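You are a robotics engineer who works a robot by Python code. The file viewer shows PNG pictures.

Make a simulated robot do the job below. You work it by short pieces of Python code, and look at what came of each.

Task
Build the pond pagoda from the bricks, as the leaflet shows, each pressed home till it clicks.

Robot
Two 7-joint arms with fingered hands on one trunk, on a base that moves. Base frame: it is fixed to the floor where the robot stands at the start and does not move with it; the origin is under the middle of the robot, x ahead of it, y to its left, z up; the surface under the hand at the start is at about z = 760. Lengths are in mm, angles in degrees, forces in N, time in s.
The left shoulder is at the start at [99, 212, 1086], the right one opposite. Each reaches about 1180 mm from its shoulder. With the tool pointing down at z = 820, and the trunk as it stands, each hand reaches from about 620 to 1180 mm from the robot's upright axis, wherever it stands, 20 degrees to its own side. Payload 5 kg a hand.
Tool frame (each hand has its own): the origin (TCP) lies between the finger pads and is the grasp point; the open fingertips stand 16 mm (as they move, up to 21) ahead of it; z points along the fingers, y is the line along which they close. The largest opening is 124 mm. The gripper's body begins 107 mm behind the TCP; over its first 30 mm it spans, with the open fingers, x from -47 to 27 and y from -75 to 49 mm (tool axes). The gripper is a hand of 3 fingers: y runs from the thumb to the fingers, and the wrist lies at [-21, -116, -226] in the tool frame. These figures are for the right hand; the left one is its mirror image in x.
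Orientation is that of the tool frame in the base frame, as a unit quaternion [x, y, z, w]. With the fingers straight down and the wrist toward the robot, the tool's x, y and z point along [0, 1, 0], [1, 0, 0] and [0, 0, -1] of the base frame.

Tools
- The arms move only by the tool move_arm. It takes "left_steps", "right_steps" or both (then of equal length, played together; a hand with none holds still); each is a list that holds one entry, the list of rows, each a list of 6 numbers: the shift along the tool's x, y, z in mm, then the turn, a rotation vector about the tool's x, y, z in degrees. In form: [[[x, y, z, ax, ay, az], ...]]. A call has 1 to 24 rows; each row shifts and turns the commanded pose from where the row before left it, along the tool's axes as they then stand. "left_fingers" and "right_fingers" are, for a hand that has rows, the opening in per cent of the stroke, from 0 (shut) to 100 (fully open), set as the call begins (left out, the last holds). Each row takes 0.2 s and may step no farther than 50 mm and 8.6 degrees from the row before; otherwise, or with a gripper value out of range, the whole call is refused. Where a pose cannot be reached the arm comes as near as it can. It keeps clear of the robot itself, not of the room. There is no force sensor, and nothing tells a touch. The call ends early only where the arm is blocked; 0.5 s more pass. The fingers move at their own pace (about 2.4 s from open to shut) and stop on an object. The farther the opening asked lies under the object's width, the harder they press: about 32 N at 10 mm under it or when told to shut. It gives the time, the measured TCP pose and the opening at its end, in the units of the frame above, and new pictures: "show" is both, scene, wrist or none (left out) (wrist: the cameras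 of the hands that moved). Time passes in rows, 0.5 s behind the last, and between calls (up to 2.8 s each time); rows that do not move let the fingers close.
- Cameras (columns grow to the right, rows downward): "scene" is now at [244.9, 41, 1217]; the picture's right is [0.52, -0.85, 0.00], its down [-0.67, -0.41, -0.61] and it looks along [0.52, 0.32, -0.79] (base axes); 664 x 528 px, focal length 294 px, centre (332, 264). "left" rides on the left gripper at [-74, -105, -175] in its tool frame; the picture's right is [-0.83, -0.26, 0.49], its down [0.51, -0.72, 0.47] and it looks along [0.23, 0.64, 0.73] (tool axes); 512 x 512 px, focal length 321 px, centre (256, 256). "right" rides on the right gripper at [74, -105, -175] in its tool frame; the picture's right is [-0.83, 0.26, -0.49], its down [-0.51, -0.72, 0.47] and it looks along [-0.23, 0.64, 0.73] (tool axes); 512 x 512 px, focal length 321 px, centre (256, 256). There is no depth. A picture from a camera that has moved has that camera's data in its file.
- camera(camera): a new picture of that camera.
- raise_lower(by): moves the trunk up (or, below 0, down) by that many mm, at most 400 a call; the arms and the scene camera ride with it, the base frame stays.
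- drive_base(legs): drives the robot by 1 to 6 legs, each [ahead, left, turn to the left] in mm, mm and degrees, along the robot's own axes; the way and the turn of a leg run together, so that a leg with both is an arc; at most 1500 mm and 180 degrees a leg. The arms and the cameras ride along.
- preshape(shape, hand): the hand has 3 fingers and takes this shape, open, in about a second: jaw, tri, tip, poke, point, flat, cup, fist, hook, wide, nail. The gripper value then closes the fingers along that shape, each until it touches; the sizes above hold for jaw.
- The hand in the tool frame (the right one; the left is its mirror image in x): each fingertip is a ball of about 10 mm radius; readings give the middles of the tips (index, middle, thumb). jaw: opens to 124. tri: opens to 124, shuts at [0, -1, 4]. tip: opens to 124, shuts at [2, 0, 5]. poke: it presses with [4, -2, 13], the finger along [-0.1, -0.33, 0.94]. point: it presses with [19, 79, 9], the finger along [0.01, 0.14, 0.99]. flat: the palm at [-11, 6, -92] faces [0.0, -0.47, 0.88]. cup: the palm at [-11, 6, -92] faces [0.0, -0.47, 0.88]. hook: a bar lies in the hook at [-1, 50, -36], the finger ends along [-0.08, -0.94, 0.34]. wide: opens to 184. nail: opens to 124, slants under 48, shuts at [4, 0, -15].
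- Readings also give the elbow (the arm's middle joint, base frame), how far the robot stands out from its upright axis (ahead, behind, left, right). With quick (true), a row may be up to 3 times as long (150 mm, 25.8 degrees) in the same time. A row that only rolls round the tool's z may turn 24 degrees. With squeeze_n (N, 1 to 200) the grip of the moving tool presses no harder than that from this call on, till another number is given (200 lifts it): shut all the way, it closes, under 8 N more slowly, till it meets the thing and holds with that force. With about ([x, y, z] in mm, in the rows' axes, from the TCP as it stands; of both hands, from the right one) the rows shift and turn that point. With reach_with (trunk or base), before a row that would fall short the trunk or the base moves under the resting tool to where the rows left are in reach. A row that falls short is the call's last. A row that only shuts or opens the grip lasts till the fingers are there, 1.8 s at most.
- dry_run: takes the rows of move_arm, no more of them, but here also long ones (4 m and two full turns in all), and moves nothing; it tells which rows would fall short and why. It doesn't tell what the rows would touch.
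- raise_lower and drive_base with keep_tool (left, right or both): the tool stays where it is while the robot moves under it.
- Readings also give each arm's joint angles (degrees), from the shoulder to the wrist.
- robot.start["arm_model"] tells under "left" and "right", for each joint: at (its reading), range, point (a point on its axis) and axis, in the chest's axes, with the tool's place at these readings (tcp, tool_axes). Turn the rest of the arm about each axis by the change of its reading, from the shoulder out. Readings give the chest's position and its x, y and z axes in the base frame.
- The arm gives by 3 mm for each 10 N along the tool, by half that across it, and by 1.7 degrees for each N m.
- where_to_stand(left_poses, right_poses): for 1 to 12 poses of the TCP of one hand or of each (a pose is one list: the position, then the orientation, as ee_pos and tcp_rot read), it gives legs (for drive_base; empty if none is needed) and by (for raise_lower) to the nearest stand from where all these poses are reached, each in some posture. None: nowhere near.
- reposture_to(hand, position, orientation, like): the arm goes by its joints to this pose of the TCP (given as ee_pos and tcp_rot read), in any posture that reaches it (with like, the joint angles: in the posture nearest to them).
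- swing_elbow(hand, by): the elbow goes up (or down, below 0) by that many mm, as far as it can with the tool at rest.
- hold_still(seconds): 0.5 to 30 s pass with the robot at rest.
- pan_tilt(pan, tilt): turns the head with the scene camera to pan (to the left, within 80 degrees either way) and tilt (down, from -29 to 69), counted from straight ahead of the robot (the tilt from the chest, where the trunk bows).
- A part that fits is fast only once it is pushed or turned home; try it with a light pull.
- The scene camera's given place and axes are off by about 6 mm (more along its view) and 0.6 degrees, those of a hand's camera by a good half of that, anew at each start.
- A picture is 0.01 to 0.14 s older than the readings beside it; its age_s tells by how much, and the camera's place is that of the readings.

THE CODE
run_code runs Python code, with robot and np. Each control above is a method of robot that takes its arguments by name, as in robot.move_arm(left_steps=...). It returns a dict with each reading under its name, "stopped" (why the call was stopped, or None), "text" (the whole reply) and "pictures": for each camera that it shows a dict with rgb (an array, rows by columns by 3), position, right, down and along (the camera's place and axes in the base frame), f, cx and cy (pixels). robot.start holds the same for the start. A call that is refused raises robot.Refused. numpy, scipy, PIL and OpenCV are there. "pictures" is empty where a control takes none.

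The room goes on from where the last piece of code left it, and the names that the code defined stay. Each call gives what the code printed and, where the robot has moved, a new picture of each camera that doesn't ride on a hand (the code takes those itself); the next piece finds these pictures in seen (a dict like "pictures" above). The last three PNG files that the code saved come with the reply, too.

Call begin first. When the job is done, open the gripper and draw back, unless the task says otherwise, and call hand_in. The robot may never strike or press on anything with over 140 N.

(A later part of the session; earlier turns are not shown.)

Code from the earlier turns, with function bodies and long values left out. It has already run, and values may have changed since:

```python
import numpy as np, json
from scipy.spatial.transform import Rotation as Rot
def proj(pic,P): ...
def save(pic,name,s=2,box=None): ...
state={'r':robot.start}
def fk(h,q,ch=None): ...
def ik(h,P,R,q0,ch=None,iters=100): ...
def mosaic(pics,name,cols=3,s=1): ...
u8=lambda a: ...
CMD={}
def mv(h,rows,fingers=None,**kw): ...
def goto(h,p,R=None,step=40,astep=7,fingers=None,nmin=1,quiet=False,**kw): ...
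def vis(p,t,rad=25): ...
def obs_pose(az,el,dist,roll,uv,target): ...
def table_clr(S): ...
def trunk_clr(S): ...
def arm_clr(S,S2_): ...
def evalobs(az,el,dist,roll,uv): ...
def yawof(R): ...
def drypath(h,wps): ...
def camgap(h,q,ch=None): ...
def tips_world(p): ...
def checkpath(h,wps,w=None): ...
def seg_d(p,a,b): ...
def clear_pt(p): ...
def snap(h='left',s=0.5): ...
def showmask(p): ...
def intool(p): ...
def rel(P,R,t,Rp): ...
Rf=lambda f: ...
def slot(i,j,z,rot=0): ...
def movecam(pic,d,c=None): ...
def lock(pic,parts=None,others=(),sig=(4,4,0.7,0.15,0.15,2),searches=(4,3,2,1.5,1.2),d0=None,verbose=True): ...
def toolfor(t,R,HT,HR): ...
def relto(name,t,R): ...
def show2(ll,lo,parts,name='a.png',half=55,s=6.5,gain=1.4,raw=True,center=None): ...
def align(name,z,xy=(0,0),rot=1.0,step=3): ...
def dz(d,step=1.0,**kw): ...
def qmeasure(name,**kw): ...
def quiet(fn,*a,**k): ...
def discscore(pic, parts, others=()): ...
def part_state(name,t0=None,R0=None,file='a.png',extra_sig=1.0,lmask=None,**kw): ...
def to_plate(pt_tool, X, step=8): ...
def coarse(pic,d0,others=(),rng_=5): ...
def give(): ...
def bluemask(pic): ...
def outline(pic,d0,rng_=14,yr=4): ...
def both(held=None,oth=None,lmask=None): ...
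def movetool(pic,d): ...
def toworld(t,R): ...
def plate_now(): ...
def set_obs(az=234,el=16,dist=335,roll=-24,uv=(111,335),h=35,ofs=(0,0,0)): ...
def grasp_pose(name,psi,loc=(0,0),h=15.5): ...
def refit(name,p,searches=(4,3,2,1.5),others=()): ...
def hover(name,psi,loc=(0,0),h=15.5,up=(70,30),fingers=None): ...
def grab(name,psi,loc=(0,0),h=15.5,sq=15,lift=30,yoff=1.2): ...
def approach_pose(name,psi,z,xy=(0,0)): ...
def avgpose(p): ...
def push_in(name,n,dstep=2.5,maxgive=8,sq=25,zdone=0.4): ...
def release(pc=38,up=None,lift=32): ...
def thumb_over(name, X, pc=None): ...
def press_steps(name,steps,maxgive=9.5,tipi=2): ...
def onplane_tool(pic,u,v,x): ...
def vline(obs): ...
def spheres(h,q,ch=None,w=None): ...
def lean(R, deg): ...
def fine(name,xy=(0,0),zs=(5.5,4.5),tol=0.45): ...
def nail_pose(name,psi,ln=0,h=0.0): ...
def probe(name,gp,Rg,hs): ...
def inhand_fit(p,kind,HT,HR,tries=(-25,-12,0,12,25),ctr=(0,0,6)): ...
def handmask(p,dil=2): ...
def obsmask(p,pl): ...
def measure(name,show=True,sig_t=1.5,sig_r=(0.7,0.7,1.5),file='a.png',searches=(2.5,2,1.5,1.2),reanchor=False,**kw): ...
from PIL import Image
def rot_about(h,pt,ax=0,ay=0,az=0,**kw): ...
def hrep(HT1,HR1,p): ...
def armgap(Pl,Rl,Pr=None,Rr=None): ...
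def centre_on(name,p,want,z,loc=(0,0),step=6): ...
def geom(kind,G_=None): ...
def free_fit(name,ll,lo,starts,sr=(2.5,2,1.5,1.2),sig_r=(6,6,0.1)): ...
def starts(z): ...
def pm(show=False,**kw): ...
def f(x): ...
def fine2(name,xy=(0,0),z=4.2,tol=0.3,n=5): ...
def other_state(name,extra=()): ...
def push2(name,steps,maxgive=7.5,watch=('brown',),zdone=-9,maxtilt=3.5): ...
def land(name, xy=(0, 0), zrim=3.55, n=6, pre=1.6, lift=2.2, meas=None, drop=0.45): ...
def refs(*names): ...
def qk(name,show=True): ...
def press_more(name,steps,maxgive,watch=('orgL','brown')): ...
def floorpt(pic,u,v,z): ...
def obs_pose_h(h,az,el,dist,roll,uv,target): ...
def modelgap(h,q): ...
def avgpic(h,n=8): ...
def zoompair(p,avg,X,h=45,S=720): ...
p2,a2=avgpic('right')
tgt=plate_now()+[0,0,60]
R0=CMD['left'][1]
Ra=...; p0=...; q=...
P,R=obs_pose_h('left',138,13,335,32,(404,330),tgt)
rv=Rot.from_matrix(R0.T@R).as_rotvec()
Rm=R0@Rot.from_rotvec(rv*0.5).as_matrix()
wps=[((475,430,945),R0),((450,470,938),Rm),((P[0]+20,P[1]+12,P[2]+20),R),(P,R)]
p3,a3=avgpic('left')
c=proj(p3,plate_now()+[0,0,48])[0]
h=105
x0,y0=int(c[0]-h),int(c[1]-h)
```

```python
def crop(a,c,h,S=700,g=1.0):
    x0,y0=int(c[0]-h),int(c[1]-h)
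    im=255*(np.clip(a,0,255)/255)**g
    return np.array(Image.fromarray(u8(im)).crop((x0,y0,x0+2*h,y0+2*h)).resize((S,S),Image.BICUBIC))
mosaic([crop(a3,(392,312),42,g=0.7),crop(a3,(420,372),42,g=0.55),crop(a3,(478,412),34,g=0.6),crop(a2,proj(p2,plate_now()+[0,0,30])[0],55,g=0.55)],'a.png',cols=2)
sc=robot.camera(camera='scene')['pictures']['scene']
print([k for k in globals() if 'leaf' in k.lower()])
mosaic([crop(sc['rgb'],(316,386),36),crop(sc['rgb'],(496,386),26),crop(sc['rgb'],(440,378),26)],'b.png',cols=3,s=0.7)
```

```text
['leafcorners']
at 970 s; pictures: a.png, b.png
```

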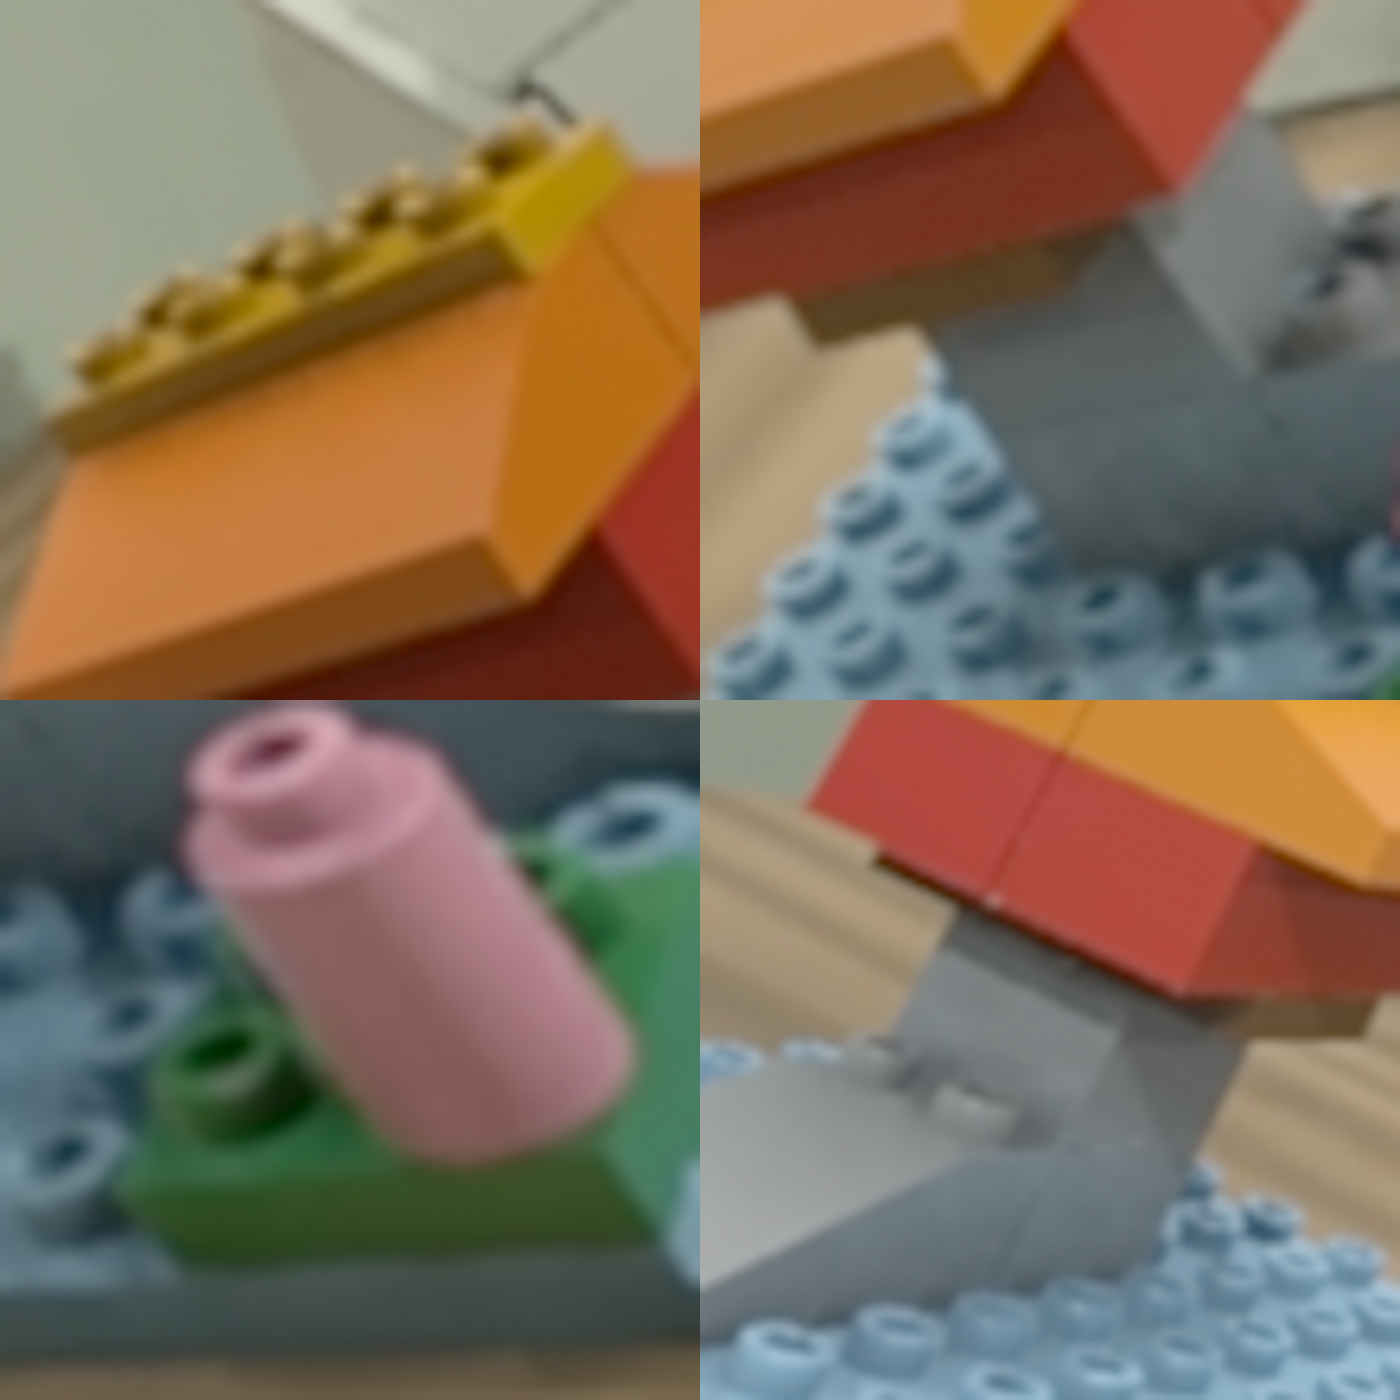

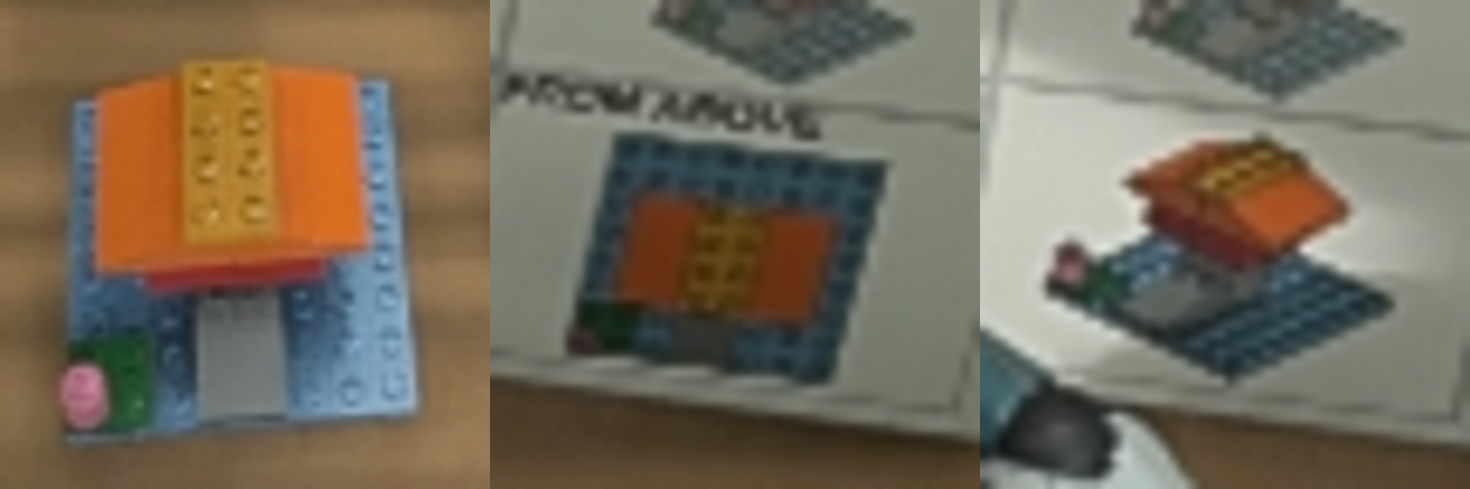

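```python
state['w']=124
print(CMD['right'][0])
checkpath('right',[((350,110,950),CMD['right'][1])])
checkpath('right',[((365,120,970),CMD['right'][1])])
checkpath('left',[((350,490,955),CMD['left'][1])])
```

```text
[368.79 153.14 891.99]
[350. 110. 950.] ok True q [  30.   67.  -85.  123. -117.  -53.  155.] clr [ 98. 483.  46.] elbow [  61. -430. 1164.] camgap (0, 999)
[365. 120. 970.] ok True q [  31.   67.  -84.  125. -114.  -51.  153.] clr [ 97. 481.  48.] elbow [  67. -429. 1166.] camgap (0, 999)
[350. 490. 955.] ok True q [  51.   87. -107.  122. -119.  -56.  162.] clr [256. 424.  72.] elbow [  13.  895. 1321.] camgap (0, 999)
at 970 s; pictures: none, as the robot has not moved
```

```python
checkpath('right',[((378,155,955),CMD['right'][1])])
q,ok=ik('right',np.array([378,155,955.]),CMD['right'][1],np.array(state['r']['right_joint angles']))
el=fk('right',q)[2][3];gap=np.hypot(el[0]+10,el[1]+450)-60;print(gap,modelgap('right',q))
if ok and gap>30:
    r=goto('right',(378,155,955),step=15)
    r=mv('right',[[0]*6]*2,fingers=100)
r=goto('left',(355,485,955),step=15)
r=mv('left',[[0]*6]*2,fingers=100)
r=robot.hold_still(seconds=3)
print(r['text'][:900])
sc=robot.camera(camera='scene')['pictures']['scene']
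save(sc,'a.png',s=4,box=(200,270,560,470))
```

```text
[378. 155. 955.] ok True q [  31.   61.  -83.  122. -112.  -49.  150.] clr [ 95. 470.  47.] elbow [  82. -407. 1131.] camgap (0, 999)
41.18635462876419 87.59134593831564
right cmd [378. 155. 955.] meas-cmd [-0.9 -1.1 -0.6] aerr [-0.2  0.2  0.1] w 0.0 q [  31   62  -83  122 -112  -49  151] clr [116. 471. 102.]
left cmd [355. 485. 955.] meas-cmd [-2.5  1.2  3.1] aerr [-0.   0.2 -0.1] w 68.2 q [  50   87 -106  123 -118  -55  162] clr [295. 423. 123.]
t: 986.6
left_ee_pos: [352.7, 486.3, 958.3]
left_tcp_rot: [0.799, 0.349, 0.224, 0.436]
left_width: 117.7
left_shape: tri
left_fingertips: [[-12.1, 70.8, 3.6], [11.6, 71.0, 4.6], [0.0, -72.4, 2.1]]
left_joint angles: [50.5, 87.2, -105.7, 122.9, -118.2, -55.3, 162.1]
left_elbow: [13.5, 899.1, 1321.7]
right_ee_pos: [377.0, 154.1, 954.3]
right_tcp_rot: [0.33, 0.752, 0.541, 0.18]
right_width: 116.9
right_shape: jaw
right_fingertips: [[9.3, 65.7, 6.3], [-14.8, 72.0, 5.2], [0.2, -72.5, 2.3]]
right_joint angles: [30.9, 61.5, -83.0, 122.4, -112.6, -48.7, 150.7]
right_elbow: [79.5, -406.2, 1130.9]
trunk travel left (down, up): [-554.0, 9.0]
robot x, y, heading: [-33.6, 206.3, -0.2]
stands out: [460.0, 260.0, 769.0, 696.0]
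chest position: [-38.5, 207.1, 1374.2]
chest axes: [[0.9875, -0.0018, -0.1576], [0.0018, 1.0, 0.0], [0.1576, -0.0003, 0.9875]]
head pan, tilt: [10.0, 45.0]
at 987 s; pictures: scene, a.png
```

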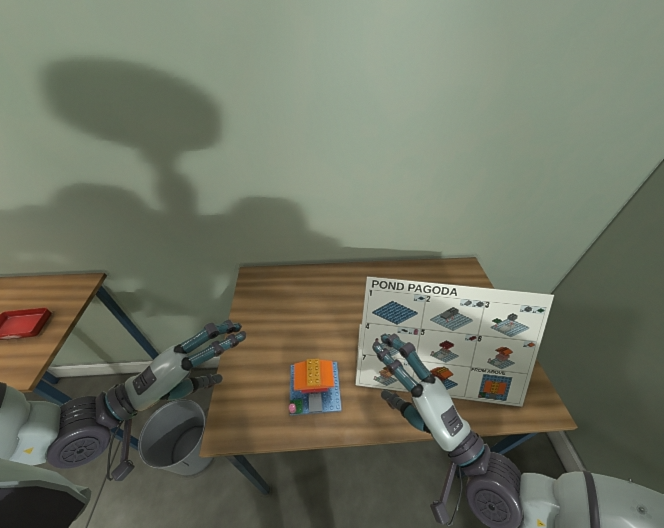

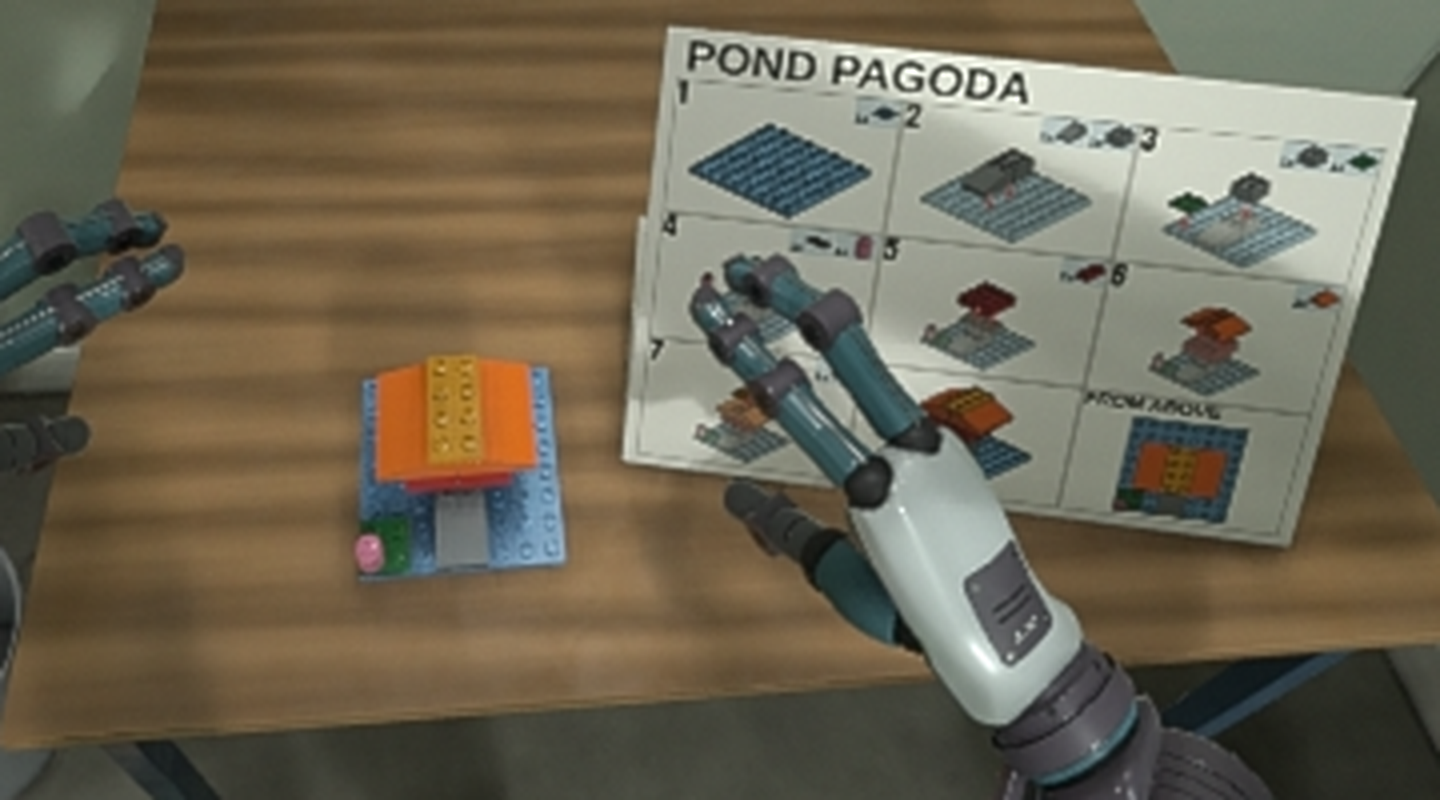

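Request:
hand_in()

```text
Handed in.
```

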